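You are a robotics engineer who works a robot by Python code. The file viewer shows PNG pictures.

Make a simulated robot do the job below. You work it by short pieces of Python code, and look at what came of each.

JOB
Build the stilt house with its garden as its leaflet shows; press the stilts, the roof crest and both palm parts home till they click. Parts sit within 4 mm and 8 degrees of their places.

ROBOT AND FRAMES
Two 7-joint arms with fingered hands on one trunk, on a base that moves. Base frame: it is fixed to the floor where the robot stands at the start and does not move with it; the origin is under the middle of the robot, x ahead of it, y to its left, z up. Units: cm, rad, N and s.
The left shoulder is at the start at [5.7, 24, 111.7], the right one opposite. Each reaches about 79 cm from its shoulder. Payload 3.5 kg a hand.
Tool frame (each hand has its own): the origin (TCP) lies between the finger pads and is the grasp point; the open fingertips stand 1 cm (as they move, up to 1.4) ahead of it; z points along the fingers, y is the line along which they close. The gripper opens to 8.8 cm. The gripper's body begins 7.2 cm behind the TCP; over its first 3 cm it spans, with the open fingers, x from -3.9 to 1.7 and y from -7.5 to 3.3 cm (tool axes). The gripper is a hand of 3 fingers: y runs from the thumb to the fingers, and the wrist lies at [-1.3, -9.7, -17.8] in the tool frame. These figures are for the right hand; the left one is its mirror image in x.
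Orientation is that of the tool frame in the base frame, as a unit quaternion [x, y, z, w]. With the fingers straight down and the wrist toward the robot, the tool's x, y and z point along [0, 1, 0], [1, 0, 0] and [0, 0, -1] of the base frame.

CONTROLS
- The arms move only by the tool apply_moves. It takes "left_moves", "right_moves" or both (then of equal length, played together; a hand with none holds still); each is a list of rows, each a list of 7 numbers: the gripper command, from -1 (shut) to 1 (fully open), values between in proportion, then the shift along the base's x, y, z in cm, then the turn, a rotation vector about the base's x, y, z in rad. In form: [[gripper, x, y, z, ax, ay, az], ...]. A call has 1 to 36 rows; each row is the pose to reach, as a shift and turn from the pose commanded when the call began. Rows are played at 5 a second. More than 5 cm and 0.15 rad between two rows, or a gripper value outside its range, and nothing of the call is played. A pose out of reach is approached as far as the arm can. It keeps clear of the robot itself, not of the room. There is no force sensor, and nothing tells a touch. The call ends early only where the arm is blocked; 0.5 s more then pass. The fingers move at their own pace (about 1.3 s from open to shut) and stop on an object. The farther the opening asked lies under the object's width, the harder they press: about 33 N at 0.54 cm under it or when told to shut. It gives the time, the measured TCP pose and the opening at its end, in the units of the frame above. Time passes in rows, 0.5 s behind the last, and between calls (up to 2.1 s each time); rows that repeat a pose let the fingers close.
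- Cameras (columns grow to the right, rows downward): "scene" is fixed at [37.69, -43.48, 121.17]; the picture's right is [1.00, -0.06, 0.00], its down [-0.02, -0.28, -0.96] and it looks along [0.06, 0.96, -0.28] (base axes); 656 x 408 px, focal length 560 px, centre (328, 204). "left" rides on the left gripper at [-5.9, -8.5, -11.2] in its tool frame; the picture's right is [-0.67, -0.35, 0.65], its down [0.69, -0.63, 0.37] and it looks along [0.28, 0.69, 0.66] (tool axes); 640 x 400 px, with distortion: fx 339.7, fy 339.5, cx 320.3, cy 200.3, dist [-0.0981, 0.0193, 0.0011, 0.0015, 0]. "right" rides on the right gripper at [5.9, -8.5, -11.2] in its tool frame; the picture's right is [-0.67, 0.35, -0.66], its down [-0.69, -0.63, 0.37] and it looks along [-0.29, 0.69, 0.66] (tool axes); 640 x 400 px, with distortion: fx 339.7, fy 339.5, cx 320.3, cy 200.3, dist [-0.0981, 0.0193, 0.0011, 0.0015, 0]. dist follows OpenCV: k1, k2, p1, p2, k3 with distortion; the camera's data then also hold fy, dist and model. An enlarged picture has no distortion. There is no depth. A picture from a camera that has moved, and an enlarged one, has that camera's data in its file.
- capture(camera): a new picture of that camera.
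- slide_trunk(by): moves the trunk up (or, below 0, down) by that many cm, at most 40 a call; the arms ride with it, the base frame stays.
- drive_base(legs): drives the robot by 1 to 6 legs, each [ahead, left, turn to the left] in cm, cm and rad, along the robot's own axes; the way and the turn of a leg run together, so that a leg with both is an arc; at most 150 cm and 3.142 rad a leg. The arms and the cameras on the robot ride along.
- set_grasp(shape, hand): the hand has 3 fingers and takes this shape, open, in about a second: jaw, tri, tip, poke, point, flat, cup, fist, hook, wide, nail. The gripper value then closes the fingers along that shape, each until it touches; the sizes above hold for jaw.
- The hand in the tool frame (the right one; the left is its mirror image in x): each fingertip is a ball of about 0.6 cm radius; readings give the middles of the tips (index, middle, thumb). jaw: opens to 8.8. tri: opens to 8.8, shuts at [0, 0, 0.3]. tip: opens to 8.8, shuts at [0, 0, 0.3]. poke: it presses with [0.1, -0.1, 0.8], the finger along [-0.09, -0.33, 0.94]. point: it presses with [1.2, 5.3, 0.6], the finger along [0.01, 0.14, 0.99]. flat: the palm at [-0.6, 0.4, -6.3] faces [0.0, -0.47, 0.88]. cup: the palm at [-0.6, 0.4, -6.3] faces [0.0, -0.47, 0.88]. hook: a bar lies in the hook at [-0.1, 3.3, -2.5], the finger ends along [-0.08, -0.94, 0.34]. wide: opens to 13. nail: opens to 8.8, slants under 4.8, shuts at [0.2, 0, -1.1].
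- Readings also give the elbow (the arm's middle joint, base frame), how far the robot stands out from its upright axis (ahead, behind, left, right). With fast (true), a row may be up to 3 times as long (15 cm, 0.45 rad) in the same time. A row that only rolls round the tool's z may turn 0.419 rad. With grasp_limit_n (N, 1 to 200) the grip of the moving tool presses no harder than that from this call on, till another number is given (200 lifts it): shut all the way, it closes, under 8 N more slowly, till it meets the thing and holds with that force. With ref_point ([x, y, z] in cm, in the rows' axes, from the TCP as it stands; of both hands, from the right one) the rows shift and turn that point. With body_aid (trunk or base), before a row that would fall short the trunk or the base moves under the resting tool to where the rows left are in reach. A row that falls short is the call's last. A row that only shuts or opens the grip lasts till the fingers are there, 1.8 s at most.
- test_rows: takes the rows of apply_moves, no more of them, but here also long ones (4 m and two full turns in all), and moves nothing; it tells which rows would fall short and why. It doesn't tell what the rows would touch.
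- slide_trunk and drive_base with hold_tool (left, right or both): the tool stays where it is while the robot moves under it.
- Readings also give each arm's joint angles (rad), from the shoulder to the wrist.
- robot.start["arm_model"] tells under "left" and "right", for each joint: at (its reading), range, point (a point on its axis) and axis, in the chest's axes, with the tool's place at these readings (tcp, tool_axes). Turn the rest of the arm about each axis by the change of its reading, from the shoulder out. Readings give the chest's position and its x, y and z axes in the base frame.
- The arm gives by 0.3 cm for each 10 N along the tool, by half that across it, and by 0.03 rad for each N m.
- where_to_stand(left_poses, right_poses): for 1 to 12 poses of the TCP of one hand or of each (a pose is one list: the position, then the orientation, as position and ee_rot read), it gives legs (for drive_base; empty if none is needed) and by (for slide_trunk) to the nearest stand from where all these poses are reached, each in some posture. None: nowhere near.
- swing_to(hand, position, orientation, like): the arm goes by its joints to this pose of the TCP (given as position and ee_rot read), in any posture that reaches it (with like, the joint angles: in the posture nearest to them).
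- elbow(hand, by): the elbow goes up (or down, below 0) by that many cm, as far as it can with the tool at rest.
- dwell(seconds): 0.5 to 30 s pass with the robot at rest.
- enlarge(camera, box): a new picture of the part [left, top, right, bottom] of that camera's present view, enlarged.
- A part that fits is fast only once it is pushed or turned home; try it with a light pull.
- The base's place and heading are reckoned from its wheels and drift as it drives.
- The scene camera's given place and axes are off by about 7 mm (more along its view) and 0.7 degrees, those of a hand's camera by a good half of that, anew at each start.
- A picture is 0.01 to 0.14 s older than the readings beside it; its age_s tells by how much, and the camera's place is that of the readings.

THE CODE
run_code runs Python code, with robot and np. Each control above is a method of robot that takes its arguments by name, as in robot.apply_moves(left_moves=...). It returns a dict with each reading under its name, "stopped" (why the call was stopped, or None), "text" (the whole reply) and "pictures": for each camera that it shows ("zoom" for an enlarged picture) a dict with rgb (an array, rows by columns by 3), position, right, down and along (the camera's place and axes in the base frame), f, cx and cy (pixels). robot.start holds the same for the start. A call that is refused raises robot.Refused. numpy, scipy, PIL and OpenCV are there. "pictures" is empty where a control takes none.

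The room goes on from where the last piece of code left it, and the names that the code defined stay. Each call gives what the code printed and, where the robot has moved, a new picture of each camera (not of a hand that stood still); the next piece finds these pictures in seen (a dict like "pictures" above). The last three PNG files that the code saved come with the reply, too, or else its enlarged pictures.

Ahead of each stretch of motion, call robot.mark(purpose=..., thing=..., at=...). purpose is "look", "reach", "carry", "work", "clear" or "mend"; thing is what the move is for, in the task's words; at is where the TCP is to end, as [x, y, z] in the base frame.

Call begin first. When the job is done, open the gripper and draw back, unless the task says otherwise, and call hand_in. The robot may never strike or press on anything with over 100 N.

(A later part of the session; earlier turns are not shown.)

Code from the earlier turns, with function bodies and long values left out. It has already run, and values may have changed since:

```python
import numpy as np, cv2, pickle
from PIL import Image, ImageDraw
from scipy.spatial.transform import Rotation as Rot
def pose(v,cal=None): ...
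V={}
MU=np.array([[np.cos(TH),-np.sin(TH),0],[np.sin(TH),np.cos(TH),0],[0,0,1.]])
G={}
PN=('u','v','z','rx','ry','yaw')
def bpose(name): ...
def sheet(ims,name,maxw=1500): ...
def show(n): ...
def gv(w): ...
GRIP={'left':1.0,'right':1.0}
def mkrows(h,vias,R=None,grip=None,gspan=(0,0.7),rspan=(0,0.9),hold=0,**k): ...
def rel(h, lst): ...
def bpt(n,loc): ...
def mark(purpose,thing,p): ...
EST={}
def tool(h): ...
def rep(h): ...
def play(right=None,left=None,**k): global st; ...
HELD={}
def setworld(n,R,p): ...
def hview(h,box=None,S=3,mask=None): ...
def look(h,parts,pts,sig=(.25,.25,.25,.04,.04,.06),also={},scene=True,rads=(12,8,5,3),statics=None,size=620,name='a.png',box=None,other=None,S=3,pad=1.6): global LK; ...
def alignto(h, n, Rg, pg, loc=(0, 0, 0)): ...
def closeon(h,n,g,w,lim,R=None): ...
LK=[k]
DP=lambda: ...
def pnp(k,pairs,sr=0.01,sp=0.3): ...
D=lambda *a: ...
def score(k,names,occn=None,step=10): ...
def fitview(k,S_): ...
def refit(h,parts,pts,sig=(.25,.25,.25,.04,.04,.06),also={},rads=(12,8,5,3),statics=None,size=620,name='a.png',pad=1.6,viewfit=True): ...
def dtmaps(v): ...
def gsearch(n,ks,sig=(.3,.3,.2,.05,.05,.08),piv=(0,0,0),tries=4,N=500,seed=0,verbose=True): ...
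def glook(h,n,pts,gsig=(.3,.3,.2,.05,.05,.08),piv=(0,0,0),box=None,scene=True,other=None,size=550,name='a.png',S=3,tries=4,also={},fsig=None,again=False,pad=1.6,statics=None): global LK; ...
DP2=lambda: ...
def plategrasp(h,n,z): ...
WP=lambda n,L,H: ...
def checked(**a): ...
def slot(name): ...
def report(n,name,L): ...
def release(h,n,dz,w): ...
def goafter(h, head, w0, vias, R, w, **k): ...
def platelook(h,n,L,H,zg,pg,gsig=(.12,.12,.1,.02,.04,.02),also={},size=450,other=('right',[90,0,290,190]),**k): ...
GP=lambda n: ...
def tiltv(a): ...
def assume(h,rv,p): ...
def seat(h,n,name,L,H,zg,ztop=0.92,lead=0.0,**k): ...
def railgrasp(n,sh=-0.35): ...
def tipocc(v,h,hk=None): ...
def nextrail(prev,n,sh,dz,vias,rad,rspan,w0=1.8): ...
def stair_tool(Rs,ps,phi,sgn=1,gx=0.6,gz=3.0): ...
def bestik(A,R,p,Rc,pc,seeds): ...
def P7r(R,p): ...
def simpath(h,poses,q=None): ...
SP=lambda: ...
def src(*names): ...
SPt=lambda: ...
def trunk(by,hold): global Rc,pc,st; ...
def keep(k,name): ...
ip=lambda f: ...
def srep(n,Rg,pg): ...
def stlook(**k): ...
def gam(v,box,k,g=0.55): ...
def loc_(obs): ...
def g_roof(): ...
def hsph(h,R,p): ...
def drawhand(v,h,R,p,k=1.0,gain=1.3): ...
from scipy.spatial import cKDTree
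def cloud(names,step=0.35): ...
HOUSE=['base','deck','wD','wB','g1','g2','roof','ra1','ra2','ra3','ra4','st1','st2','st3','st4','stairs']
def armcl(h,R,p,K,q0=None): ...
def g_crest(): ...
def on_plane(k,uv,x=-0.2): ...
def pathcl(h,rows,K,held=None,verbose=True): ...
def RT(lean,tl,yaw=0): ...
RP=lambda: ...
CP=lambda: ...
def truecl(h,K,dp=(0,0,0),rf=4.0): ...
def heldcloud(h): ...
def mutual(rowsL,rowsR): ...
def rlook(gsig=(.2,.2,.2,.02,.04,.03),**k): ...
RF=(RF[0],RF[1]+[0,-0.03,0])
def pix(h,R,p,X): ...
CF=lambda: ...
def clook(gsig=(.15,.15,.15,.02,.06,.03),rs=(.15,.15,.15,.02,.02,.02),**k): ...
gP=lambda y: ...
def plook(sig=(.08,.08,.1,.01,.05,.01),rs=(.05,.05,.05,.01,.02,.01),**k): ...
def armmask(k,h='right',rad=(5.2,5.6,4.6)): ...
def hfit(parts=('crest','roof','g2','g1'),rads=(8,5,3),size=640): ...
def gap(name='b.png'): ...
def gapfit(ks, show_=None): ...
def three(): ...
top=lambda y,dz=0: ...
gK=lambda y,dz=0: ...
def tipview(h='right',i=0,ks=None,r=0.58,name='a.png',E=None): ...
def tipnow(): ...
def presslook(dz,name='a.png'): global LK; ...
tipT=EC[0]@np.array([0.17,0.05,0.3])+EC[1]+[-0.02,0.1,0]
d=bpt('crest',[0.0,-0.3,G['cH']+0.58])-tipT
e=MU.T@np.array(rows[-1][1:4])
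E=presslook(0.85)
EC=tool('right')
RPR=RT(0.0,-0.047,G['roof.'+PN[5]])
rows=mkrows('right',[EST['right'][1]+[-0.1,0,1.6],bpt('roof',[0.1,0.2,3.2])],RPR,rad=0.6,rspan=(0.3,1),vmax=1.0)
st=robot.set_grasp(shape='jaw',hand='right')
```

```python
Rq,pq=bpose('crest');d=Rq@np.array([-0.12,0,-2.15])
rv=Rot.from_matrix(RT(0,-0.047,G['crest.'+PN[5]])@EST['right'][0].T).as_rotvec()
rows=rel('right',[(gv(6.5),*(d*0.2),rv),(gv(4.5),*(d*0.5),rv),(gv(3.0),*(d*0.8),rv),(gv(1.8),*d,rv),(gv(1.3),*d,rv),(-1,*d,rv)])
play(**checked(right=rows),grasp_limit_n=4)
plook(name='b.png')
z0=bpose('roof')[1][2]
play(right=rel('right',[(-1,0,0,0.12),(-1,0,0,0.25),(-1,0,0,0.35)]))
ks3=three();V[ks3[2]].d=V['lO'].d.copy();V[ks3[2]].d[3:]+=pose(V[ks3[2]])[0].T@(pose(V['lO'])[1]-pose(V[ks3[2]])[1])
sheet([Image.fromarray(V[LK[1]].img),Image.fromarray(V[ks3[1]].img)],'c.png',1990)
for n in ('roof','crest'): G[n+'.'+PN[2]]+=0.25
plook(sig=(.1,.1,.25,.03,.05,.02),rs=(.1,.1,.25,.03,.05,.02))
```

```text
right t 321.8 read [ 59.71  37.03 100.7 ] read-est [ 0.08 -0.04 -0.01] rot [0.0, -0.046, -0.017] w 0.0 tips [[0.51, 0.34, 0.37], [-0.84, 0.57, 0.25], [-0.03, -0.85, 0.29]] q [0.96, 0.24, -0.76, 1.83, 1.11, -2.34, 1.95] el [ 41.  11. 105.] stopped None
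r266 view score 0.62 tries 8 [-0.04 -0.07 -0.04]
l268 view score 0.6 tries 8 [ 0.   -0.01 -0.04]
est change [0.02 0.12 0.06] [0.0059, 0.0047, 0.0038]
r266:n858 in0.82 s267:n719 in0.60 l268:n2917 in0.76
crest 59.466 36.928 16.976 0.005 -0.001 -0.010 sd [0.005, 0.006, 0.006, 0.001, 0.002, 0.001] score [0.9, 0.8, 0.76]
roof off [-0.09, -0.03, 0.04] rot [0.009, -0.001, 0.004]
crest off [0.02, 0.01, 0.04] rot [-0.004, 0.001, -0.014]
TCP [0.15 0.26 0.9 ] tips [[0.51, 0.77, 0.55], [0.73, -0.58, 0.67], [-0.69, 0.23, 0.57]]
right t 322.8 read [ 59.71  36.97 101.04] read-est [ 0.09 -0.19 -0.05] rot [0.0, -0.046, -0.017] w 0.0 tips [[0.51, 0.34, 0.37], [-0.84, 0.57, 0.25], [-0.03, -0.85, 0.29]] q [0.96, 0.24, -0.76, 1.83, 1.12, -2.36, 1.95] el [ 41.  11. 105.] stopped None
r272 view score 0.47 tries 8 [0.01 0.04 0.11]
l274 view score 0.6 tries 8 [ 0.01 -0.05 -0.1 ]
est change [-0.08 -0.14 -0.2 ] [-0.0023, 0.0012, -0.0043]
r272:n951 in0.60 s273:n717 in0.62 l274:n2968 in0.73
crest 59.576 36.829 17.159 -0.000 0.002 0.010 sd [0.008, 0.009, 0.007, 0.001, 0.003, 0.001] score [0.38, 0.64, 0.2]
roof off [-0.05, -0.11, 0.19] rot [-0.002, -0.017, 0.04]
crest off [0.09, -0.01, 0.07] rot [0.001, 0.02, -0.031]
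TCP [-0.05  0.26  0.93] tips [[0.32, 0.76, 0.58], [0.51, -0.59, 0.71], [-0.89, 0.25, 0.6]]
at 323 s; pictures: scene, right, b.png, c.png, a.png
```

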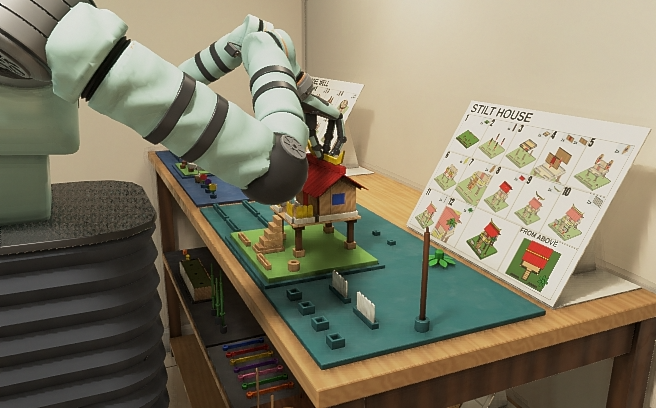

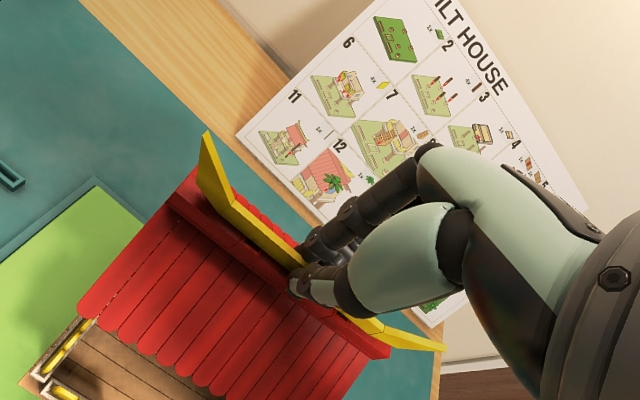

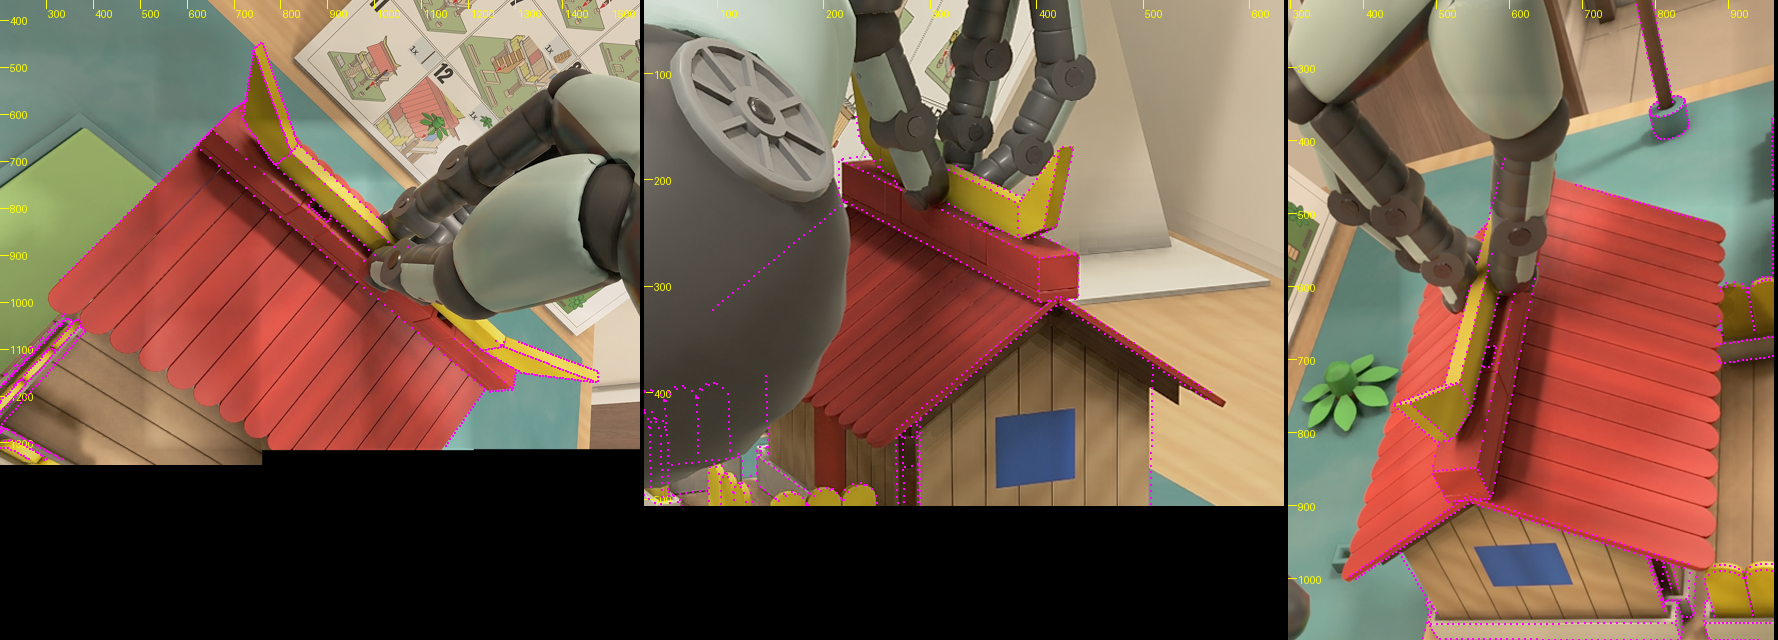

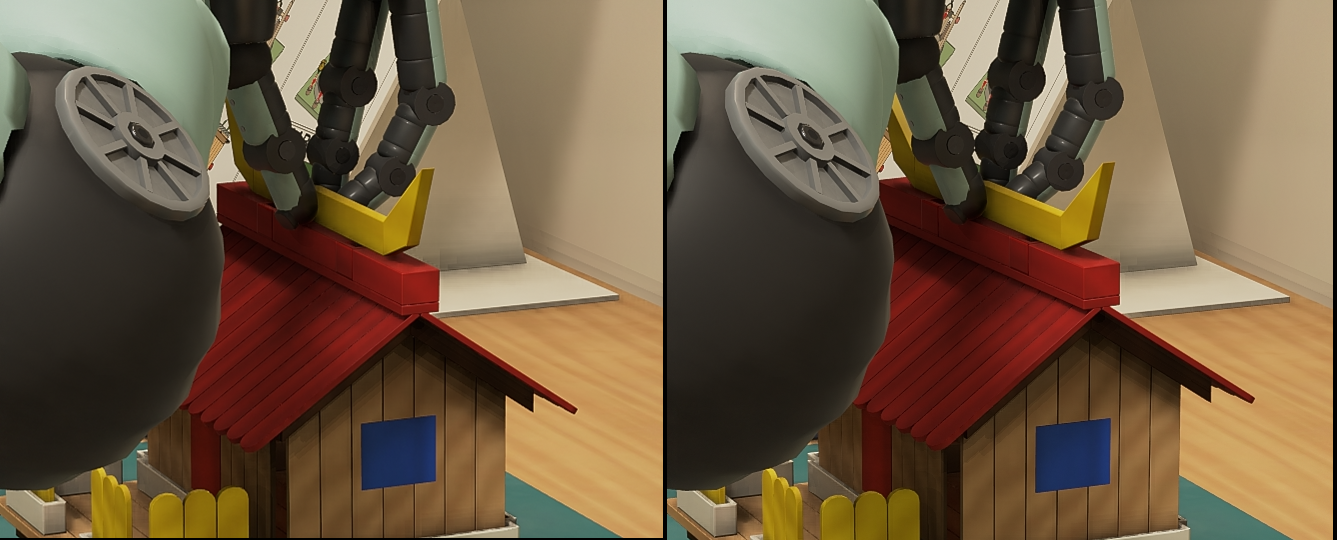

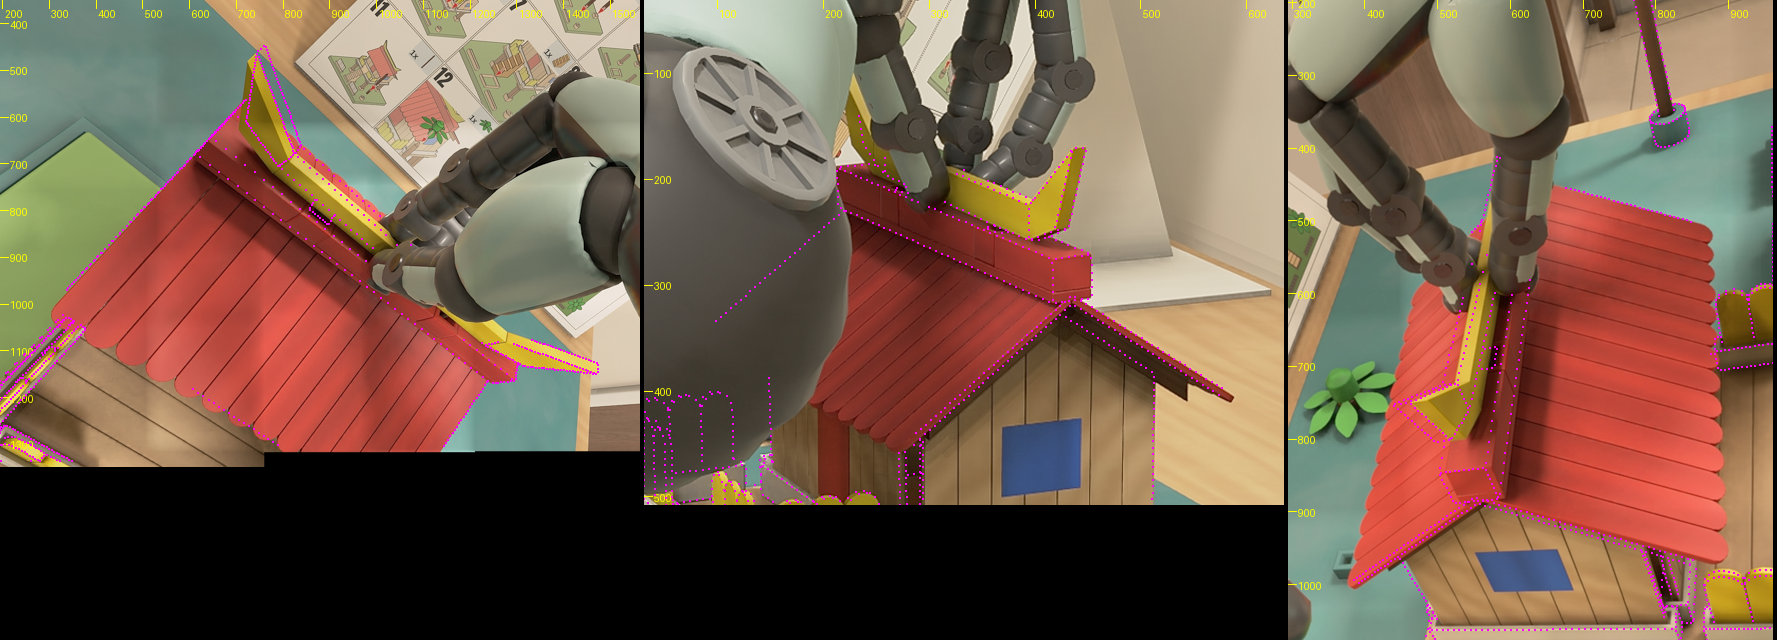

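```python
EST['right']=(EST['right'][0],EST['right'][1]+[0.06,0.08,0.12])
play(right=rel('right',[(-1,0,0,-0.1,[0,0,-0.02]),(-1,0,0,-0.25,[0,0,-0.035]),(-1,0,0,-0.36,[0,0,-0.04]),(gv(1.2),0,0,-0.36,[0,0,-0.04]),(gv(2.4),0,0,-0.36,[0,0,-0.04])]))
setworld('roof',RF[0],RF[1]+[-0.02,0,-0.02]);setworld('crest',bpose('roof')[0],bpt('roof',[0,0,0.07]))
plook();gapfit(LK)
print(show('fe1'),show('fe2'),show('hfe1'));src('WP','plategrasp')
for s_ in(-1,1): print(bpt('base',[G['fu'],s_*G['fv'],0]))
```

```text
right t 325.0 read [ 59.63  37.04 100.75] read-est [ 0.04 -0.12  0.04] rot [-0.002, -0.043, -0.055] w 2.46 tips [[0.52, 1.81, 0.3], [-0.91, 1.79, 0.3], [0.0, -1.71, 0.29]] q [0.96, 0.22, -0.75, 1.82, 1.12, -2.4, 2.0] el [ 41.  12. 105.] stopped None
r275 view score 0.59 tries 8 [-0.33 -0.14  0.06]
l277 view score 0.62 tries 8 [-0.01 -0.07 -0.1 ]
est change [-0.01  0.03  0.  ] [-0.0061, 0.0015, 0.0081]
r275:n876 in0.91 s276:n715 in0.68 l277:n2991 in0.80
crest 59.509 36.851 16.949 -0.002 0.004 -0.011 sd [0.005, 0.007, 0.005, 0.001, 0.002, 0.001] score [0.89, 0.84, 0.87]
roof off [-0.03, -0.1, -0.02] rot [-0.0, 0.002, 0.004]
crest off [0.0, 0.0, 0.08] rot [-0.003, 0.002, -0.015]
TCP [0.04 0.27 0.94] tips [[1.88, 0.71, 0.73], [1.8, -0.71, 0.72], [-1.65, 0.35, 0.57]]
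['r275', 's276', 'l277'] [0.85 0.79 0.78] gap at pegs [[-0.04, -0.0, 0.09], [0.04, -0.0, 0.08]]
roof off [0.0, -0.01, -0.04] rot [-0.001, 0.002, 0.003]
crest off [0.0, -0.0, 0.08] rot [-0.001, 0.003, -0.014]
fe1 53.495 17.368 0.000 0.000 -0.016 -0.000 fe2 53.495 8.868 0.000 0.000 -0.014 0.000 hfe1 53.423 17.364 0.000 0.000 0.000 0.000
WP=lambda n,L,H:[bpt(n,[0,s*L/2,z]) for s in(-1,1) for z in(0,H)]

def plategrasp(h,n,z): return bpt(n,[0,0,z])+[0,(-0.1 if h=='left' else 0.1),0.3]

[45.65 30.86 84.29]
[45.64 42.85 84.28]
at 325 s; pictures: scene, right, a.png
```

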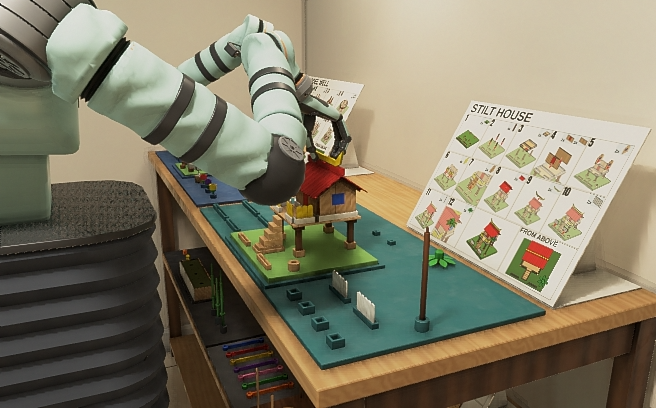

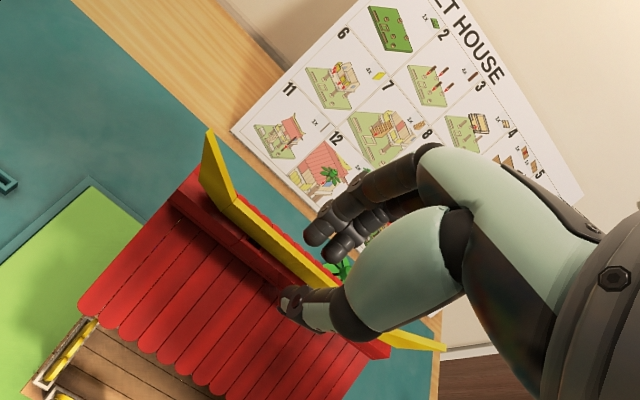

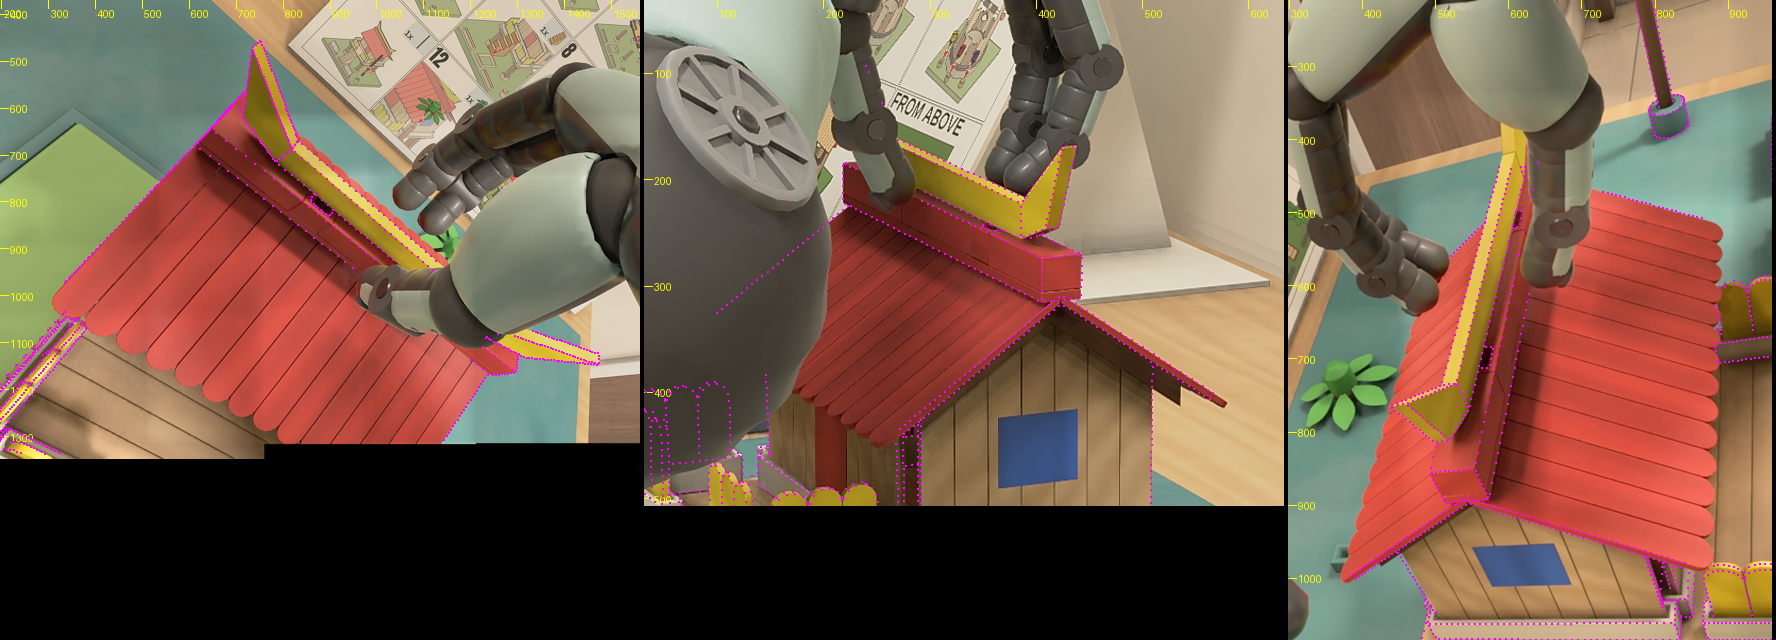

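```python
def longrows(h,poses,grip=None):
    R0,p0=tool(h)
    return rel(h,[(GRIP[h] if grip is None else grip,*(np.array(p,float)-p0),Rot.from_matrix(R@R0.T).as_rotvec()) for R,p in poses])
FS=lambda s:(bpose('base')[0],bpt('base',[G['fu'],s*G['fv'],0]))
for lean in (0,0.2,-0.2):
  R=RT(lean,-0.05)
  for s_ in(-1,1):
    g=FS(s_)[1]+[0.08,0,2.63]
    poses=[(R,[58,35,105]),(R,[53.6,20,102]),(R,[53.6,17.4,85.5]),(R,[53.6,17.4,89.5]),(R,[46.5,25,89.5]),(R,g+[0,0,2.6]),(R,g)]
    t=robot.test_rows(right_moves=longrows('right',poses))['text'];print(lean,s_,t[:420])
print(st['stands out'])
```

```text
0 -1 every row is in reach
right fingertips at the last pose, as now bent (base frame): [[33.6, 46.0, 86.7], [34.1, 44.7, 86.7], [30.4, 44.2, 86.6]]
0 1 every row is in reach
right fingertips at the last pose, as now bent (base frame): [[29.3, 57.2, 86.7], [29.8, 55.9, 86.7], [26.1, 55.5, 86.6]]
0.2 -1 every row is in reach
right fingertips at the last pose, as now bent (base frame): [[33.5, 46.0, 86.8], [34.0, 44.7, 86.5], [30.3, 44.3, 86.6]]
0.2 1 every row is in reach
right fingertips at the last pose, as now bent (base frame): [[29.3, 57.2, 86.8], [29.8, 56.0, 86.5], [26.1, 55.5, 86.6]]
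-0.2 -1 every row is in reach
right fingertips at the last pose, as now bent (base frame): [[33.6, 45.9, 86.6], [34.1, 44.6, 86.9], [30.4, 44.2, 86.6]]
-0.2 1 every row is in reach
right fingertips at the last pose, as now bent (base frame): [[29.3, 57.1, 86.6], [29.8, 55.8, 86.9], [26.1, 55.4, 86.6]]
[53.1, 26.5, 51.5, 31.2]
at 325 s; pictures: scene
```

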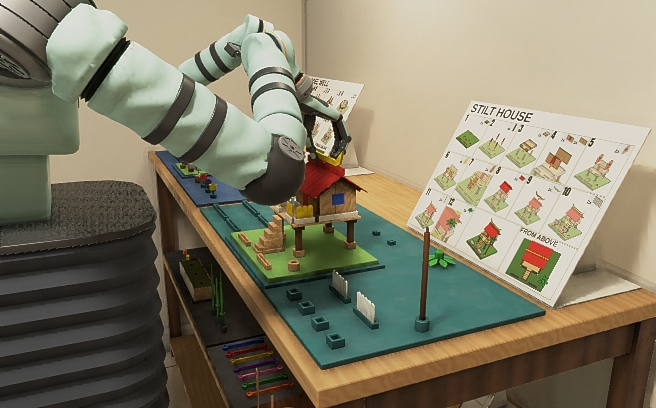

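```python
KA=cKDTree(cloud(HOUSE+['crest','trunk','fe2']))
RFN=RT(0,-0.05);gF=lambda n:bpt(n,[0.08,0,2.63])
p0=EST['right'][1];g=gF('fe1')
rows=mkrows('right',[p0+[-0.2,0,3.2],[54.3,26,102.5],g+[0,0,7],g],RFN,gv(2.2),rad=[1.5,5,4],rspan=(0.2,0.8))
o=pathcl('right',rows,KA,verbose=False);print(len(rows),[(float(x[3]),float(x[5]),float(x[7])) for x in o])
assert min(x[5] for x in o[3:])>1
mark('reach','fence',g)
play(**checked(right=rows))
FP=lambda n:WP(n,G['fl'],G['fh2'])
look('right',['fe1'],FP('fe1'),sig=(.1,.1,.05,.01,.05,.02),box=[0,0,480,400],size=600)
print(gF('fe1')-EST['right'][1])
```

```text
14 [(3.3, 1.0, 0.69), (4.6, 2.0, 0.67), (4.8, 2.1, 0.61), (3.7, 1.4, 0.51), (1.9, 0.7, 0.39), (2.5, 2.6, 0.29), (4.5, 5.4, 0.23), (7.0, 7.1, 0.22), (9.3, 9.2, 0.23), (10.0, 7.7, 0.26), (7.6, 5.6, 0.31), (6.2, 4.9, 0.35), (4.9, 4.7, 0.39), (4.3, 4.7, 0.4)]
Traceback (most recent call last):
  File "code165", line 6, in <module>
    assert min(x[5] for x in o[3:])>1
           ^^^^^^^^^^^^^^^^^^^^^^^^^^
AssertionError
at 325 s; pictures: none, as the robot has not moved
```

```python
rows=mkrows('right',[p0+[-0.2,0,3.4],[54.2,33,103.5],[53.6,21,98.5],g+[0,0,6],g],RFN,gv(2.2),rad=[1.5,3,4,3],rspan=(0.2,0.8))
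o=pathcl('right',rows,KA,verbose=False);print(len(rows),[(float(x[3]),float(x[5]),float(x[7])) for x in o])
assert min(x[5] for x in o[3:])>1.2 and min(x[3] for x in o)>1.5
mark('reach','fence',g)
play(**checked(right=rows))
FP=lambda n:WP(n,G['fl'],G['fh2'])
look('right',['fe1'],FP('fe1'),sig=(.1,.1,.05,.01,.05,.02),box=[0,0,480,400],size=600)
print(gF('fe1')-EST['right'][1])
```

```text
15 [(3.3, 1.0, 0.69), (4.7, 2.0, 0.67), (5.0, 2.3, 0.61), (4.6, 2.3, 0.51), (3.5, 2.6, 0.39), (2.1, 2.5, 0.31), (2.8, 3.6, 0.26), (5.2, 5.9, 0.21), (8.0, 7.9, 0.2), (9.8, 9.8, 0.22), (9.6, 7.3, 0.26), (7.5, 5.5, 0.31), (6.1, 4.9, 0.36), (4.8, 4.7, 0.39), (4.3, 4.7, 0.4)]
right t 328.8 read [53.59 17.28 85.46] read-est [ 0.05 -0.08 -0.03] rot [0.004, -0.055, -0.0] w 2.33 tips [[0.52, 1.7, 0.26], [-0.95, 1.69, 0.35], [0.0, -1.71, 0.29]] q [0.46, 0.88, -0.86, 2.13, 0.66, -1.54, 1.63] el [ 28.  -9. 104.] stopped None
r278 view score 0.64 tries 8 [ 0.   -0.07 -0.09]
est change [-0.09 -0.1  -0.07] [0.0036, -0.0003, 0.0001]
r278:n1008 in0.79 s279:n605 in0.86
fe1 53.485 17.378 0.005 0.001 -0.008 -0.004 sd [0.01, 0.008, 0.009, 0.003, 0.004, 0.002] score [0.76, 0.66]
[0.1  0.1  0.05]
at 329 s; pictures: scene, right, a.png
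```

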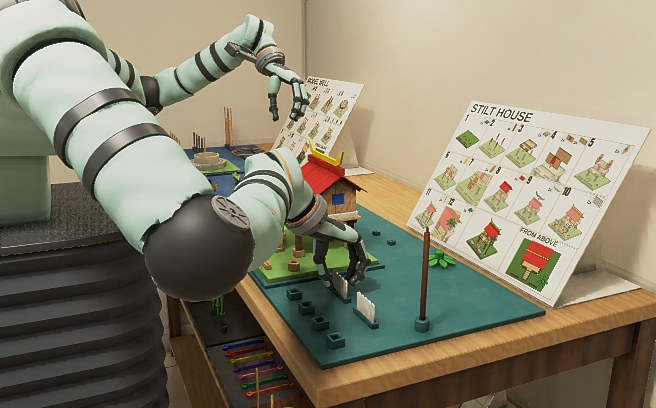

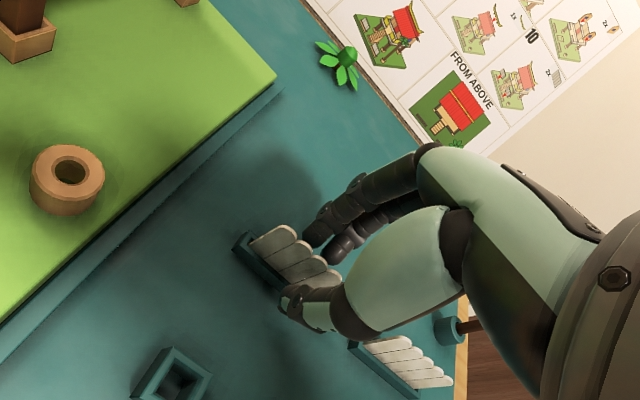

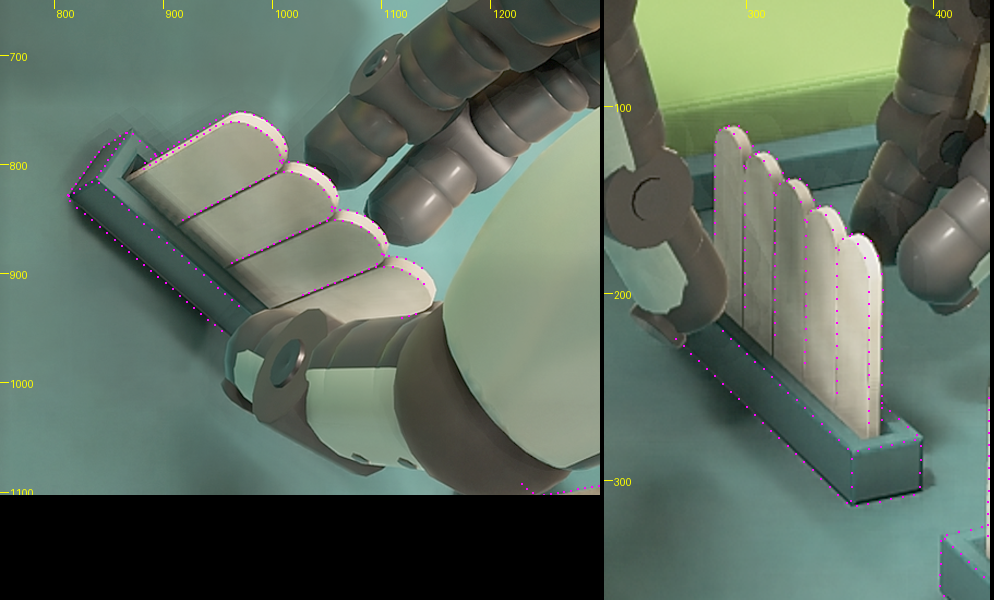

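```python
keep(hview('right',[10,120,130,240],S=6),'rP');V['rP'].d=V[LK[0]].d.copy()
closeon('right','fe1',gF('fe1'),1.7,6,R=RFN)
glook('right','fe1',FP('fe1'),gsig=(.08,.08,.06,.02,.06,.04),piv=(0,0,2.3),box=[0,0,480,400],size=500,tries=2,name='b.png')
def fence_carry(n,s_,zc):
    Rg,pg=FS(s_);Rt,pt=alignto('right',n,Rg,pg+[0,0,1.35]);p0=EST['right'][1]
    rows=mkrows('right',[[p0[0],p0[1],zc-0.8],[45.9,24.5,zc],[pt[0],pt[1],zc],pt],Rt,rad=[1.8,4,1.5],rspan=(0.3,0.9))
    K=cKDTree(cloud(HOUSE+['crest','trunk']+[x for x in('fe1','fe2') if x!=n]))
    o=pathcl('right',rows,K,heldcloud('right'),verbose=False);print(len(rows),[(float(x[3]),float(x[5]),float(x[6]),float(x[7])) for x in o])
    assert min(x[5] for x in o)>1.0 and min(x[3] for x in o)>1.0 and min(x[6] for x in o[:-2])>0.8
    a=checked(right=rows);mark('carry','fence',pt-[0,0,1.35]);play(**a)
    platelook('right',n,G['fl'],G['fh2'],2.3,pg,gsig=(.25,.25,.2,.04,.08,.08),other=('left',[480,100,640,340]),size=600);report(n,(Rg,pg),G['fl'])
fence_carry('fe1',1,90.3)
```

```text
right t 331.0 read [53.63 17.26 85.44] read-est [ 0.08 -0.11 -0.06] rot [-0.004, -0.047, 0.003] w 0.01 tips [[0.55, 0.23, 0.29], [-0.88, 0.43, 0.31], [-0.02, -0.69, 0.29]] q [0.47, 0.87, -0.86, 2.12, 0.67, -1.56, 1.64] el [ 28.  -9. 104.] stopped None
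r281 view score 0.65 tries 8 [-0.05  0.06 -0.13]
est change [0.04 0.01 0.  ] [-0.0024, 0.0036, -0.0004]
search [0.72 0.72] [-0.136, -0.051, 0.016, 0.004, -0.026, 0.009]
est change [0. 0. 0.] [0.0, 0.0, 0.0]
r281:n1002 in0.81 s282:n549 in0.87
fe1 53.425 17.342 0.010 0.003 -0.024 0.003 sd [0.015, 0.013, 0.012, 0.004, 0.006, 0.004] score [0.82, 0.69]
in hand [-0.04 -0.28  2.61] [0.005, 0.022, 0.003]
15 [(5.3, 4.5, 3.5, 0.38), (6.9, 4.9, 3.5, 0.34), (7.9, 5.9, 4.3, 0.3), (8.5, 6.5, 4.1, 0.25), (7.4, 4.8, 2.4, 0.19), (6.2, 4.0, 2.4, 0.16), (4.2, 4.1, 2.5, 0.18), (2.1, 3.6, 2.5, 0.24), (1.2, 2.6, 1.7, 0.32), (1.4, 1.9, 1.7, 0.41), (1.2, 1.9, 1.7, 0.42), (1.2, 2.6, 1.8, 0.38), (1.3, 3.4, 2.1, 0.37), (1.0, 2.7, 1.1, 0.39), (1.0, 2.1, 0.5, 0.4)]
Traceback (most recent call last):
  File "code167", line 12, in <module>
    fence_carry('fe1',1,90.3)
    ~~~~~~~~~~~^^^^^^^^^^^^^^
  File "code167", line 9, in fence_carry
    assert min(x[5] for x in o)>1.0 and min(x[3] for x in o)>1.0 and min(x[6] for x in o[:-2])>0.8
           ^^^^^^^^^^^^^^^^^^^^^^^^^^^^^^^^^^^^^^^^^^^^^^^^^^^^^^^^^^^^^^^^^^^^^^^^^^^^^^^^^^^^^^^
AssertionError
at 331 s; pictures: scene, right, b.png
```

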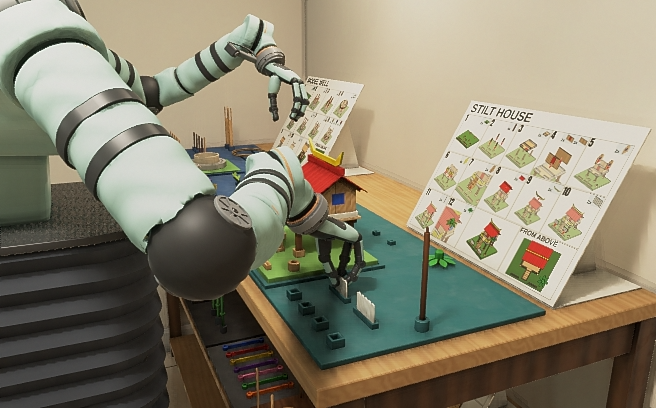

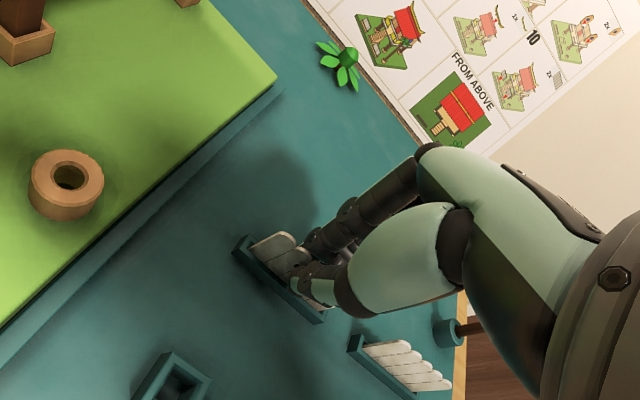

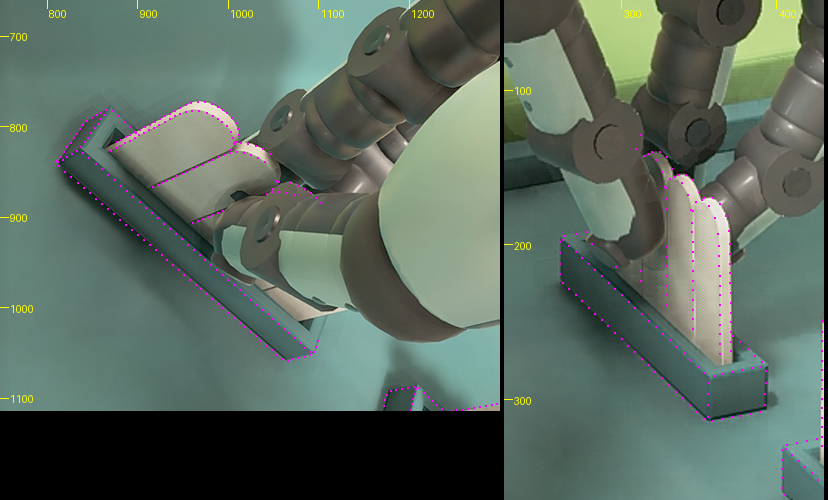

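```python
def fence_carry(n,s_,zc):
    Rg,pg=FS(s_);Rt,pt=alignto('right',n,Rg,pg+[0,0,1.35]);p0=EST['right'][1]
    rows=mkrows('right',[[p0[0],p0[1],zc-0.8],[45.7,24,zc],[pt[0],pt[1],zc],pt],Rt,rad=[1.8,4,1.5],rspan=(0.3,0.9))
    K=cKDTree(cloud(HOUSE+['crest','trunk']+[x for x in('fe1','fe2') if x!=n]))
    o=pathcl('right',rows,K,heldcloud('right'),verbose=False);print(len(rows),[(float(x[3]),float(x[5]),float(x[6]),float(x[7])) for x in o])
    assert min(x[5] for x in o)>1.0 and min(x[3] for x in o)>0.7 and min(x[6] for x in o[:-2])>0.8
    a=checked(right=rows);mark('carry','fence',pt-[0,0,1.35]);play(**a)
    platelook('right',n,G['fl'],G['fh2'],2.3,pg,gsig=(.25,.25,.2,.04,.08,.08),other=('left',[480,100,640,340]),size=600);report(n,(Rg,pg),G['fl'])
fence_carry('fe1',1,90.3)
```

```text
15 [(5.3, 4.5, 3.5, 0.38), (6.9, 5.0, 3.5, 0.34), (7.9, 5.9, 4.3, 0.29), (8.5, 6.5, 4.1, 0.24), (7.4, 4.9, 2.5, 0.18), (6.4, 4.2, 2.6, 0.15), (4.5, 4.2, 2.5, 0.17), (2.3, 3.8, 2.5, 0.23), (1.3, 2.8, 1.8, 0.31), (1.5, 2.0, 1.8, 0.4), (1.3, 1.9, 1.7, 0.42), (1.3, 2.6, 1.8, 0.38), (1.3, 3.4, 2.2, 0.36), (1.0, 2.7, 1.1, 0.39), (1.0, 2.1, 0.5, 0.4)]
right t 334.5 read [46.04 42.94 88.42] read-est [0.18 0.05 0.17] rot [-0.005, -0.028, -0.003] w 0.01 tips [[0.55, 0.23, 0.36], [-0.88, 0.43, 0.31], [-0.02, -0.69, 0.29]] q [0.61, 0.05, -1.1, 1.88, 0.7, -2.33, 2.09] el [32. 15. 97.] stopped None
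r283 view score 0.58 tries 8 [-0.03 -0.04  0.09]
l285 view score 0.67 tries 8 [ 0.1  -0.   -0.08]
est change [0.07 0.14 0.1 ] [-0.0024, -0.0039, -0.0006]
search [0.65 0.65] [0.048, -0.001, -0.018, 0.002, 0.015, 0.073]
est change [0. 0. 0.] [0.0, 0.0, 0.0]
r283:n1618 in0.75 s284:n1105 in0.81 l285:n1441 in0.81
fe1 45.716 42.998 2.856 -0.002 0.010 0.069 sd [0.004, 0.006, 0.007, 0.002, 0.001, 0.002] score [0.83, 0.58, 0.57]
in hand [-0.04 -0.27  2.64] [0.007, 0.036, 0.072]
ends vs slot [[0.26, 0.15, 1.43], [-0.08, 0.14, 1.43]] rot [-0.001, 0.011, 0.068]
at 334 s; pictures: scene, right, a.png
```

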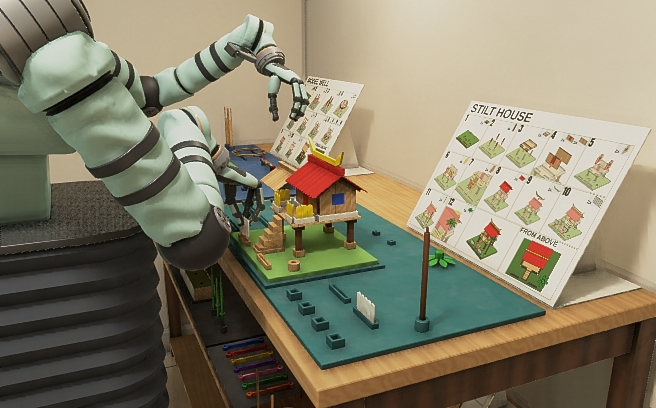

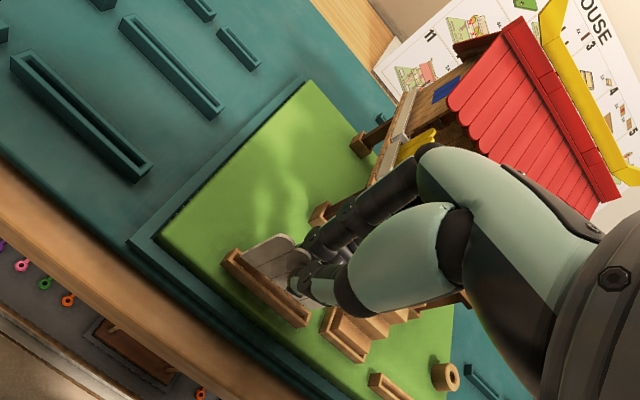

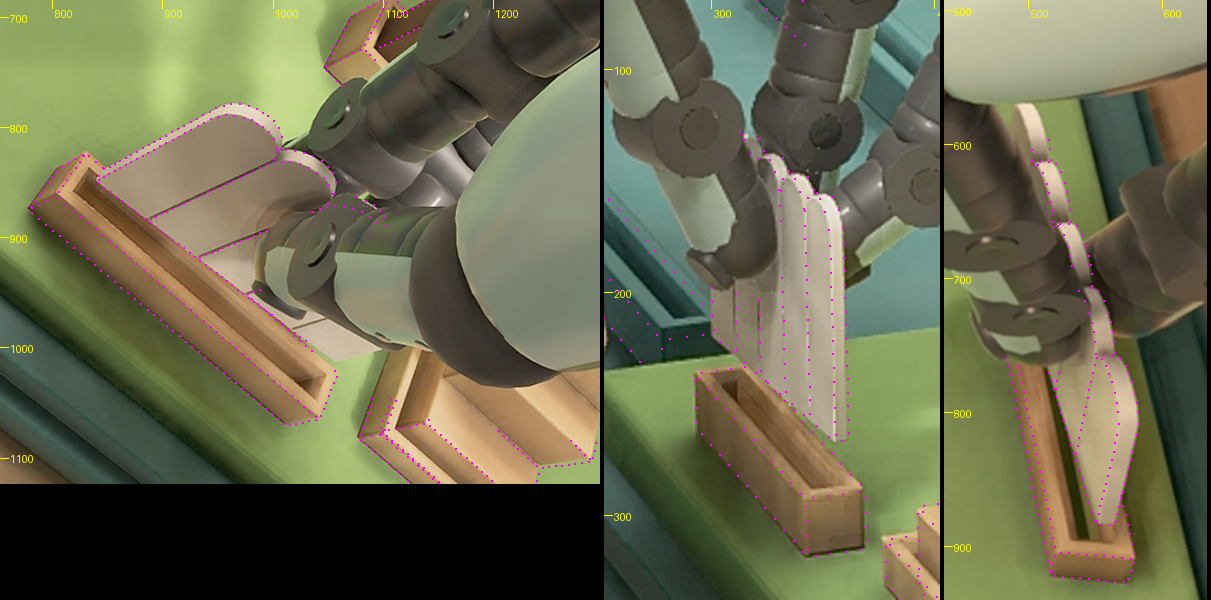

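```python
ok=seat('right','fe1',FS(1),G['fl'],G['fh2'],2.3,ztop=0.85,other=('left',[480,100,640,340]),size=600);print(ok)
```

```text
ends vs slot [[0.26, 0.15, 1.43], [-0.08, 0.14, 1.43]] rot [-0.001, 0.011, 0.068]
right t 335.2 read [45.92 42.75 87.91] read-est [ 0.11 -0.13 -0.09] rot [-0.007, -0.036, -0.069] w 0.01 tips [[0.56, 0.27, 0.34], [-0.88, 0.43, 0.31], [-0.02, -0.69, 0.29]] q [0.59, 0.03, -1.1, 1.86, 0.69, -2.37, 2.16] el [31. 15. 97.] stopped None
r286 view score 0.6 tries 8 [-0.01  0.03 -0.07]
l288 view score 0.67 tries 8 [ 0.1   0.   -0.07]
est change [ 0.02 -0.02 -0.11] [-0.0011, 0.0028, 0.0029]
search [0.65 0.65] [-0.008, 0.01, 0.019, 0.001, 0.002, -0.003]
est change [0. 0. 0.] [0.0, 0.0, 0.0]
r286:n1662 in0.78 s287:n1102 in0.79 l288:n1464 in0.81
fe1 45.636 42.848 2.415 -0.003 0.002 -0.001 sd [0.004, 0.005, 0.008, 0.002, 0.001, 0.001] score [0.83, 0.52, 0.56]
in hand [-0.03 -0.28  2.62] [0.005, 0.035, 0.067]
ends vs slot [[0.0, -0.01, 1.0], [0.01, -0.01, 0.98]] rot [-0.003, 0.003, -0.002]
right t 336.8 read [45.82 42.72 87.51] read-est [-0.01 -0.16 -0.08] rot [0.0, -0.039, -0.069] w 0.01 tips [[0.56, 0.27, 0.34], [-0.88, 0.43, 0.31], [0.06, -0.73, 0.3]] q [0.59, 0.04, -1.11, 1.86, 0.68, -2.35, 2.16] el [31. 15. 96.] stopped None
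r289 view score 0.59 tries 8 [-0.11 -0.09  0.  ]
l291 view score 0.67 tries 8 [ 0.12  0.01 -0.08]
est change [-0.01 -0.1  -0.01] [0.004, -0.0013, -0.0021]
search [0.64 0.64] [0.034, 0.03, -0.007, 0.012, 0.016, -0.028]
est change [0. 0. 0.] [0.0, 0.0, 0.0]
r289:n1585 in0.76 s290:n1082 in0.80 l291:n1452 in0.82
fe1 45.618 42.820 2.085 0.010 0.012 -0.031 sd [0.006, 0.006, 0.009, 0.003, 0.002, 0.002] score [0.86, 0.56, 0.56]
in hand [ 0.02 -0.29  2.63] [0.01, 0.05, 0.036]
ends vs slot [[-0.09, -0.03, 0.64], [0.07, -0.04, 0.68]] rot [0.01, 0.013, -0.033]
right t 338.0 read [45.82 42.82 86.89] read-est [ 0.03 -0.03 -0.04] rot [-0.008, -0.052, -0.035] w 0.01 tips [[0.56, 0.27, 0.34], [-0.81, 0.39, 0.21], [0.06, -0.73, 0.3]] q [0.61, 0.07, -1.15, 1.86, 0.66, -2.3, 2.14] el [31. 14. 97.] stopped None
r292 view score 0.56 tries 8 [-0.21 -0.04  0.  ]
l294 view score 0.67 tries 8 [ 0.12  0.01 -0.08]
est change [-0.01 -0.01 -0.02] [-0.0004, -0.0016, -0.0014]
search [0.63 0.63] [-0.027, 0.005, 0.001, 0.005, -0.003, -0.006]
est change [0. 0. 0.] [0.0, 0.0, 0.0]
r292:n1470 in0.72 s293:n992 in0.81 l294:n1442 in0.82
fe1 45.590 42.853 1.404 -0.007 -0.001 -0.010 sd [0.011, 0.01, 0.01, 0.004, 0.004, 0.002] score [0.84, 0.59, 0.56]
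in hand [ 0.01 -0.32  2.64] [0.003, 0.05, 0.026]
ends vs slot [[-0.07, -0.0, -0.0], [-0.01, -0.0, -0.04]] rot [-0.007, -0.0, -0.011]
True
at 338 s; pictures: scene, right, b.png
```

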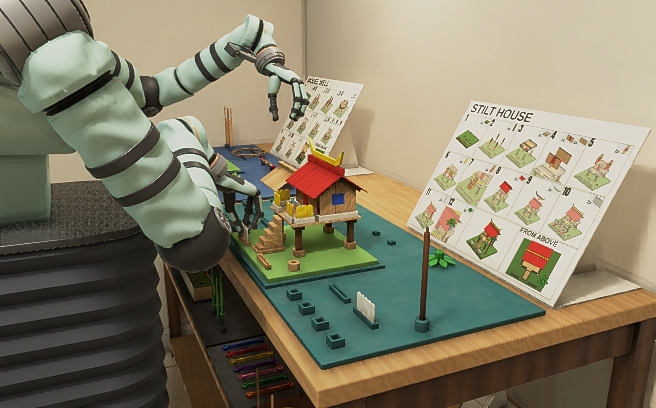

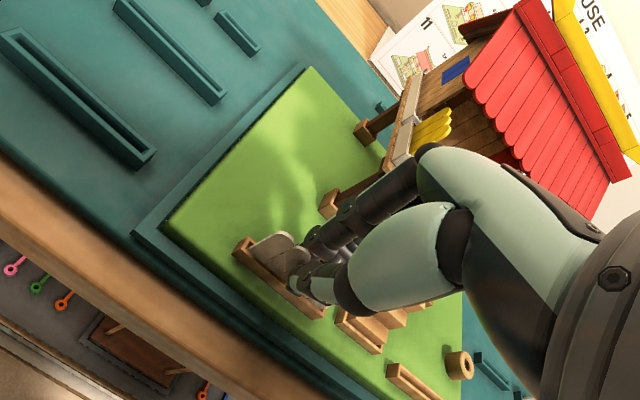

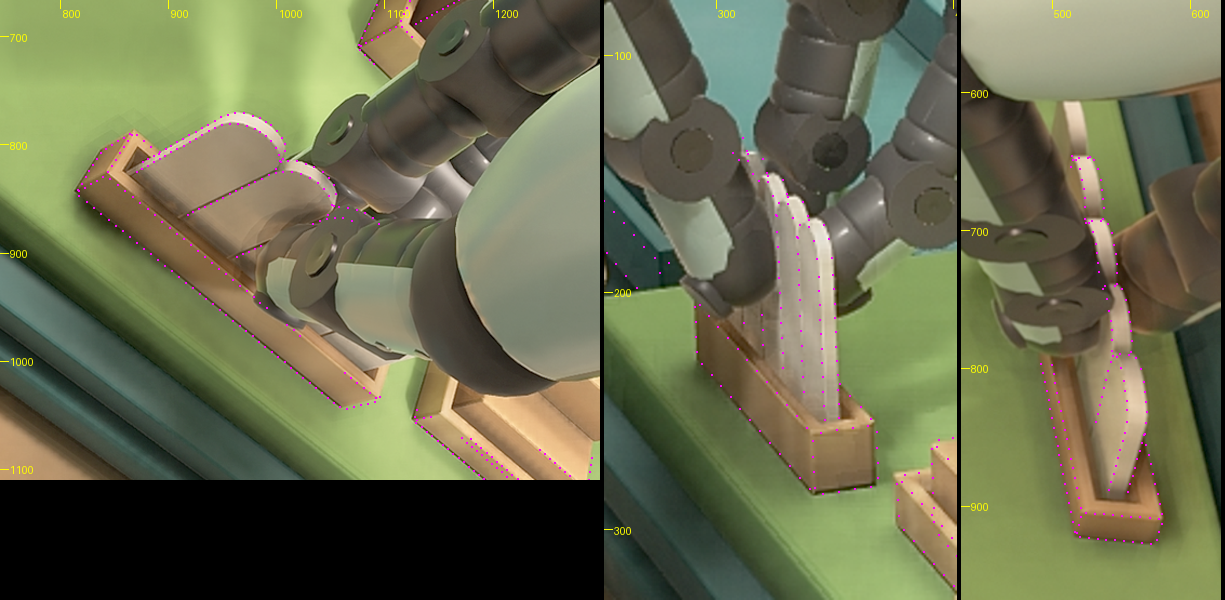

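```python
HELD.pop('right');KA=cKDTree(cloud(HOUSE+['crest','trunk','fe1']))
p0=EST['right'][1];g=gF('fe2')
rows=goafter('right',rel('right',[(gv(1.3),0,0,0)]),1.3,[p0+[-0.2,0,3.4],[45.6,25.5,90.3],g+[0,0,4.5],g],RT(0,-0.05,-0.02),2.0,rad=[1.5,4,2.5],rspan=(0.2,0.8),gspan=(0.5,0.85))
o=pathcl('right',rows,KA,verbose=False);print(len(rows),[(float(x[3]),float(x[5]),float(x[7])) for x in o])
assert min(x[5] for x in o[3:])>0.9 and min(x[3] for x in o)>0.7
mark('reach','second fence',g)
play(**checked(right=rows))
look('right',['fe2'],FP('fe2'),sig=(.1,.1,.05,.01,.05,.02),box=[0,0,480,400],size=600)
print(gF('fe2')-EST['right'][1])
```

```text
18 [(1.0, 0.3, 0.4), (1.1, 0.4, 0.37), (1.6, 1.4, 0.34), (1.6, 1.9, 0.34), (1.6, 1.6, 0.39), (1.6, 1.6, 0.38), (1.6, 3.1, 0.29), (3.1, 3.7, 0.21), (5.5, 4.0, 0.16), (7.3, 4.9, 0.15), (8.9, 7.1, 0.16), (8.9, 9.8, 0.19), (8.5, 9.5, 0.23), (6.1, 7.1, 0.27), (4.6, 5.6, 0.32), (4.1, 5.1, 0.36), (4.1, 5.1, 0.39), (4.1, 5.1, 0.41)]
right t 342.9 read [53.61  8.76 85.56] read-est [ 0.07 -0.1   0.07] rot [0.0, -0.046, -0.015] w 1.94 tips [[0.51, 1.49, 0.34], [-0.92, 1.61, 0.28], [-0.02, -1.61, 0.16]] q [0.35, 1.12, -0.77, 2.12, 0.68, -1.27, 1.51] el [ 24. -14. 109.] stopped None
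r295 view score 0.74 tries 2 [-0.08  0.   -0.07]
est change [-0.13 -0.09  0.11] [-0.0004, 0.0016, 0.004]
r295:n610 in0.83 s296:n401 in0.87
fe2 53.501 8.872 -0.014 0.001 -0.016 0.003 sd [0.009, 0.009, 0.008, 0.003, 0.004, 0.002] score [0.77, 0.7]
[ 0.13  0.1  -0.12]
at 343 s; pictures: scene, right, a.png
```

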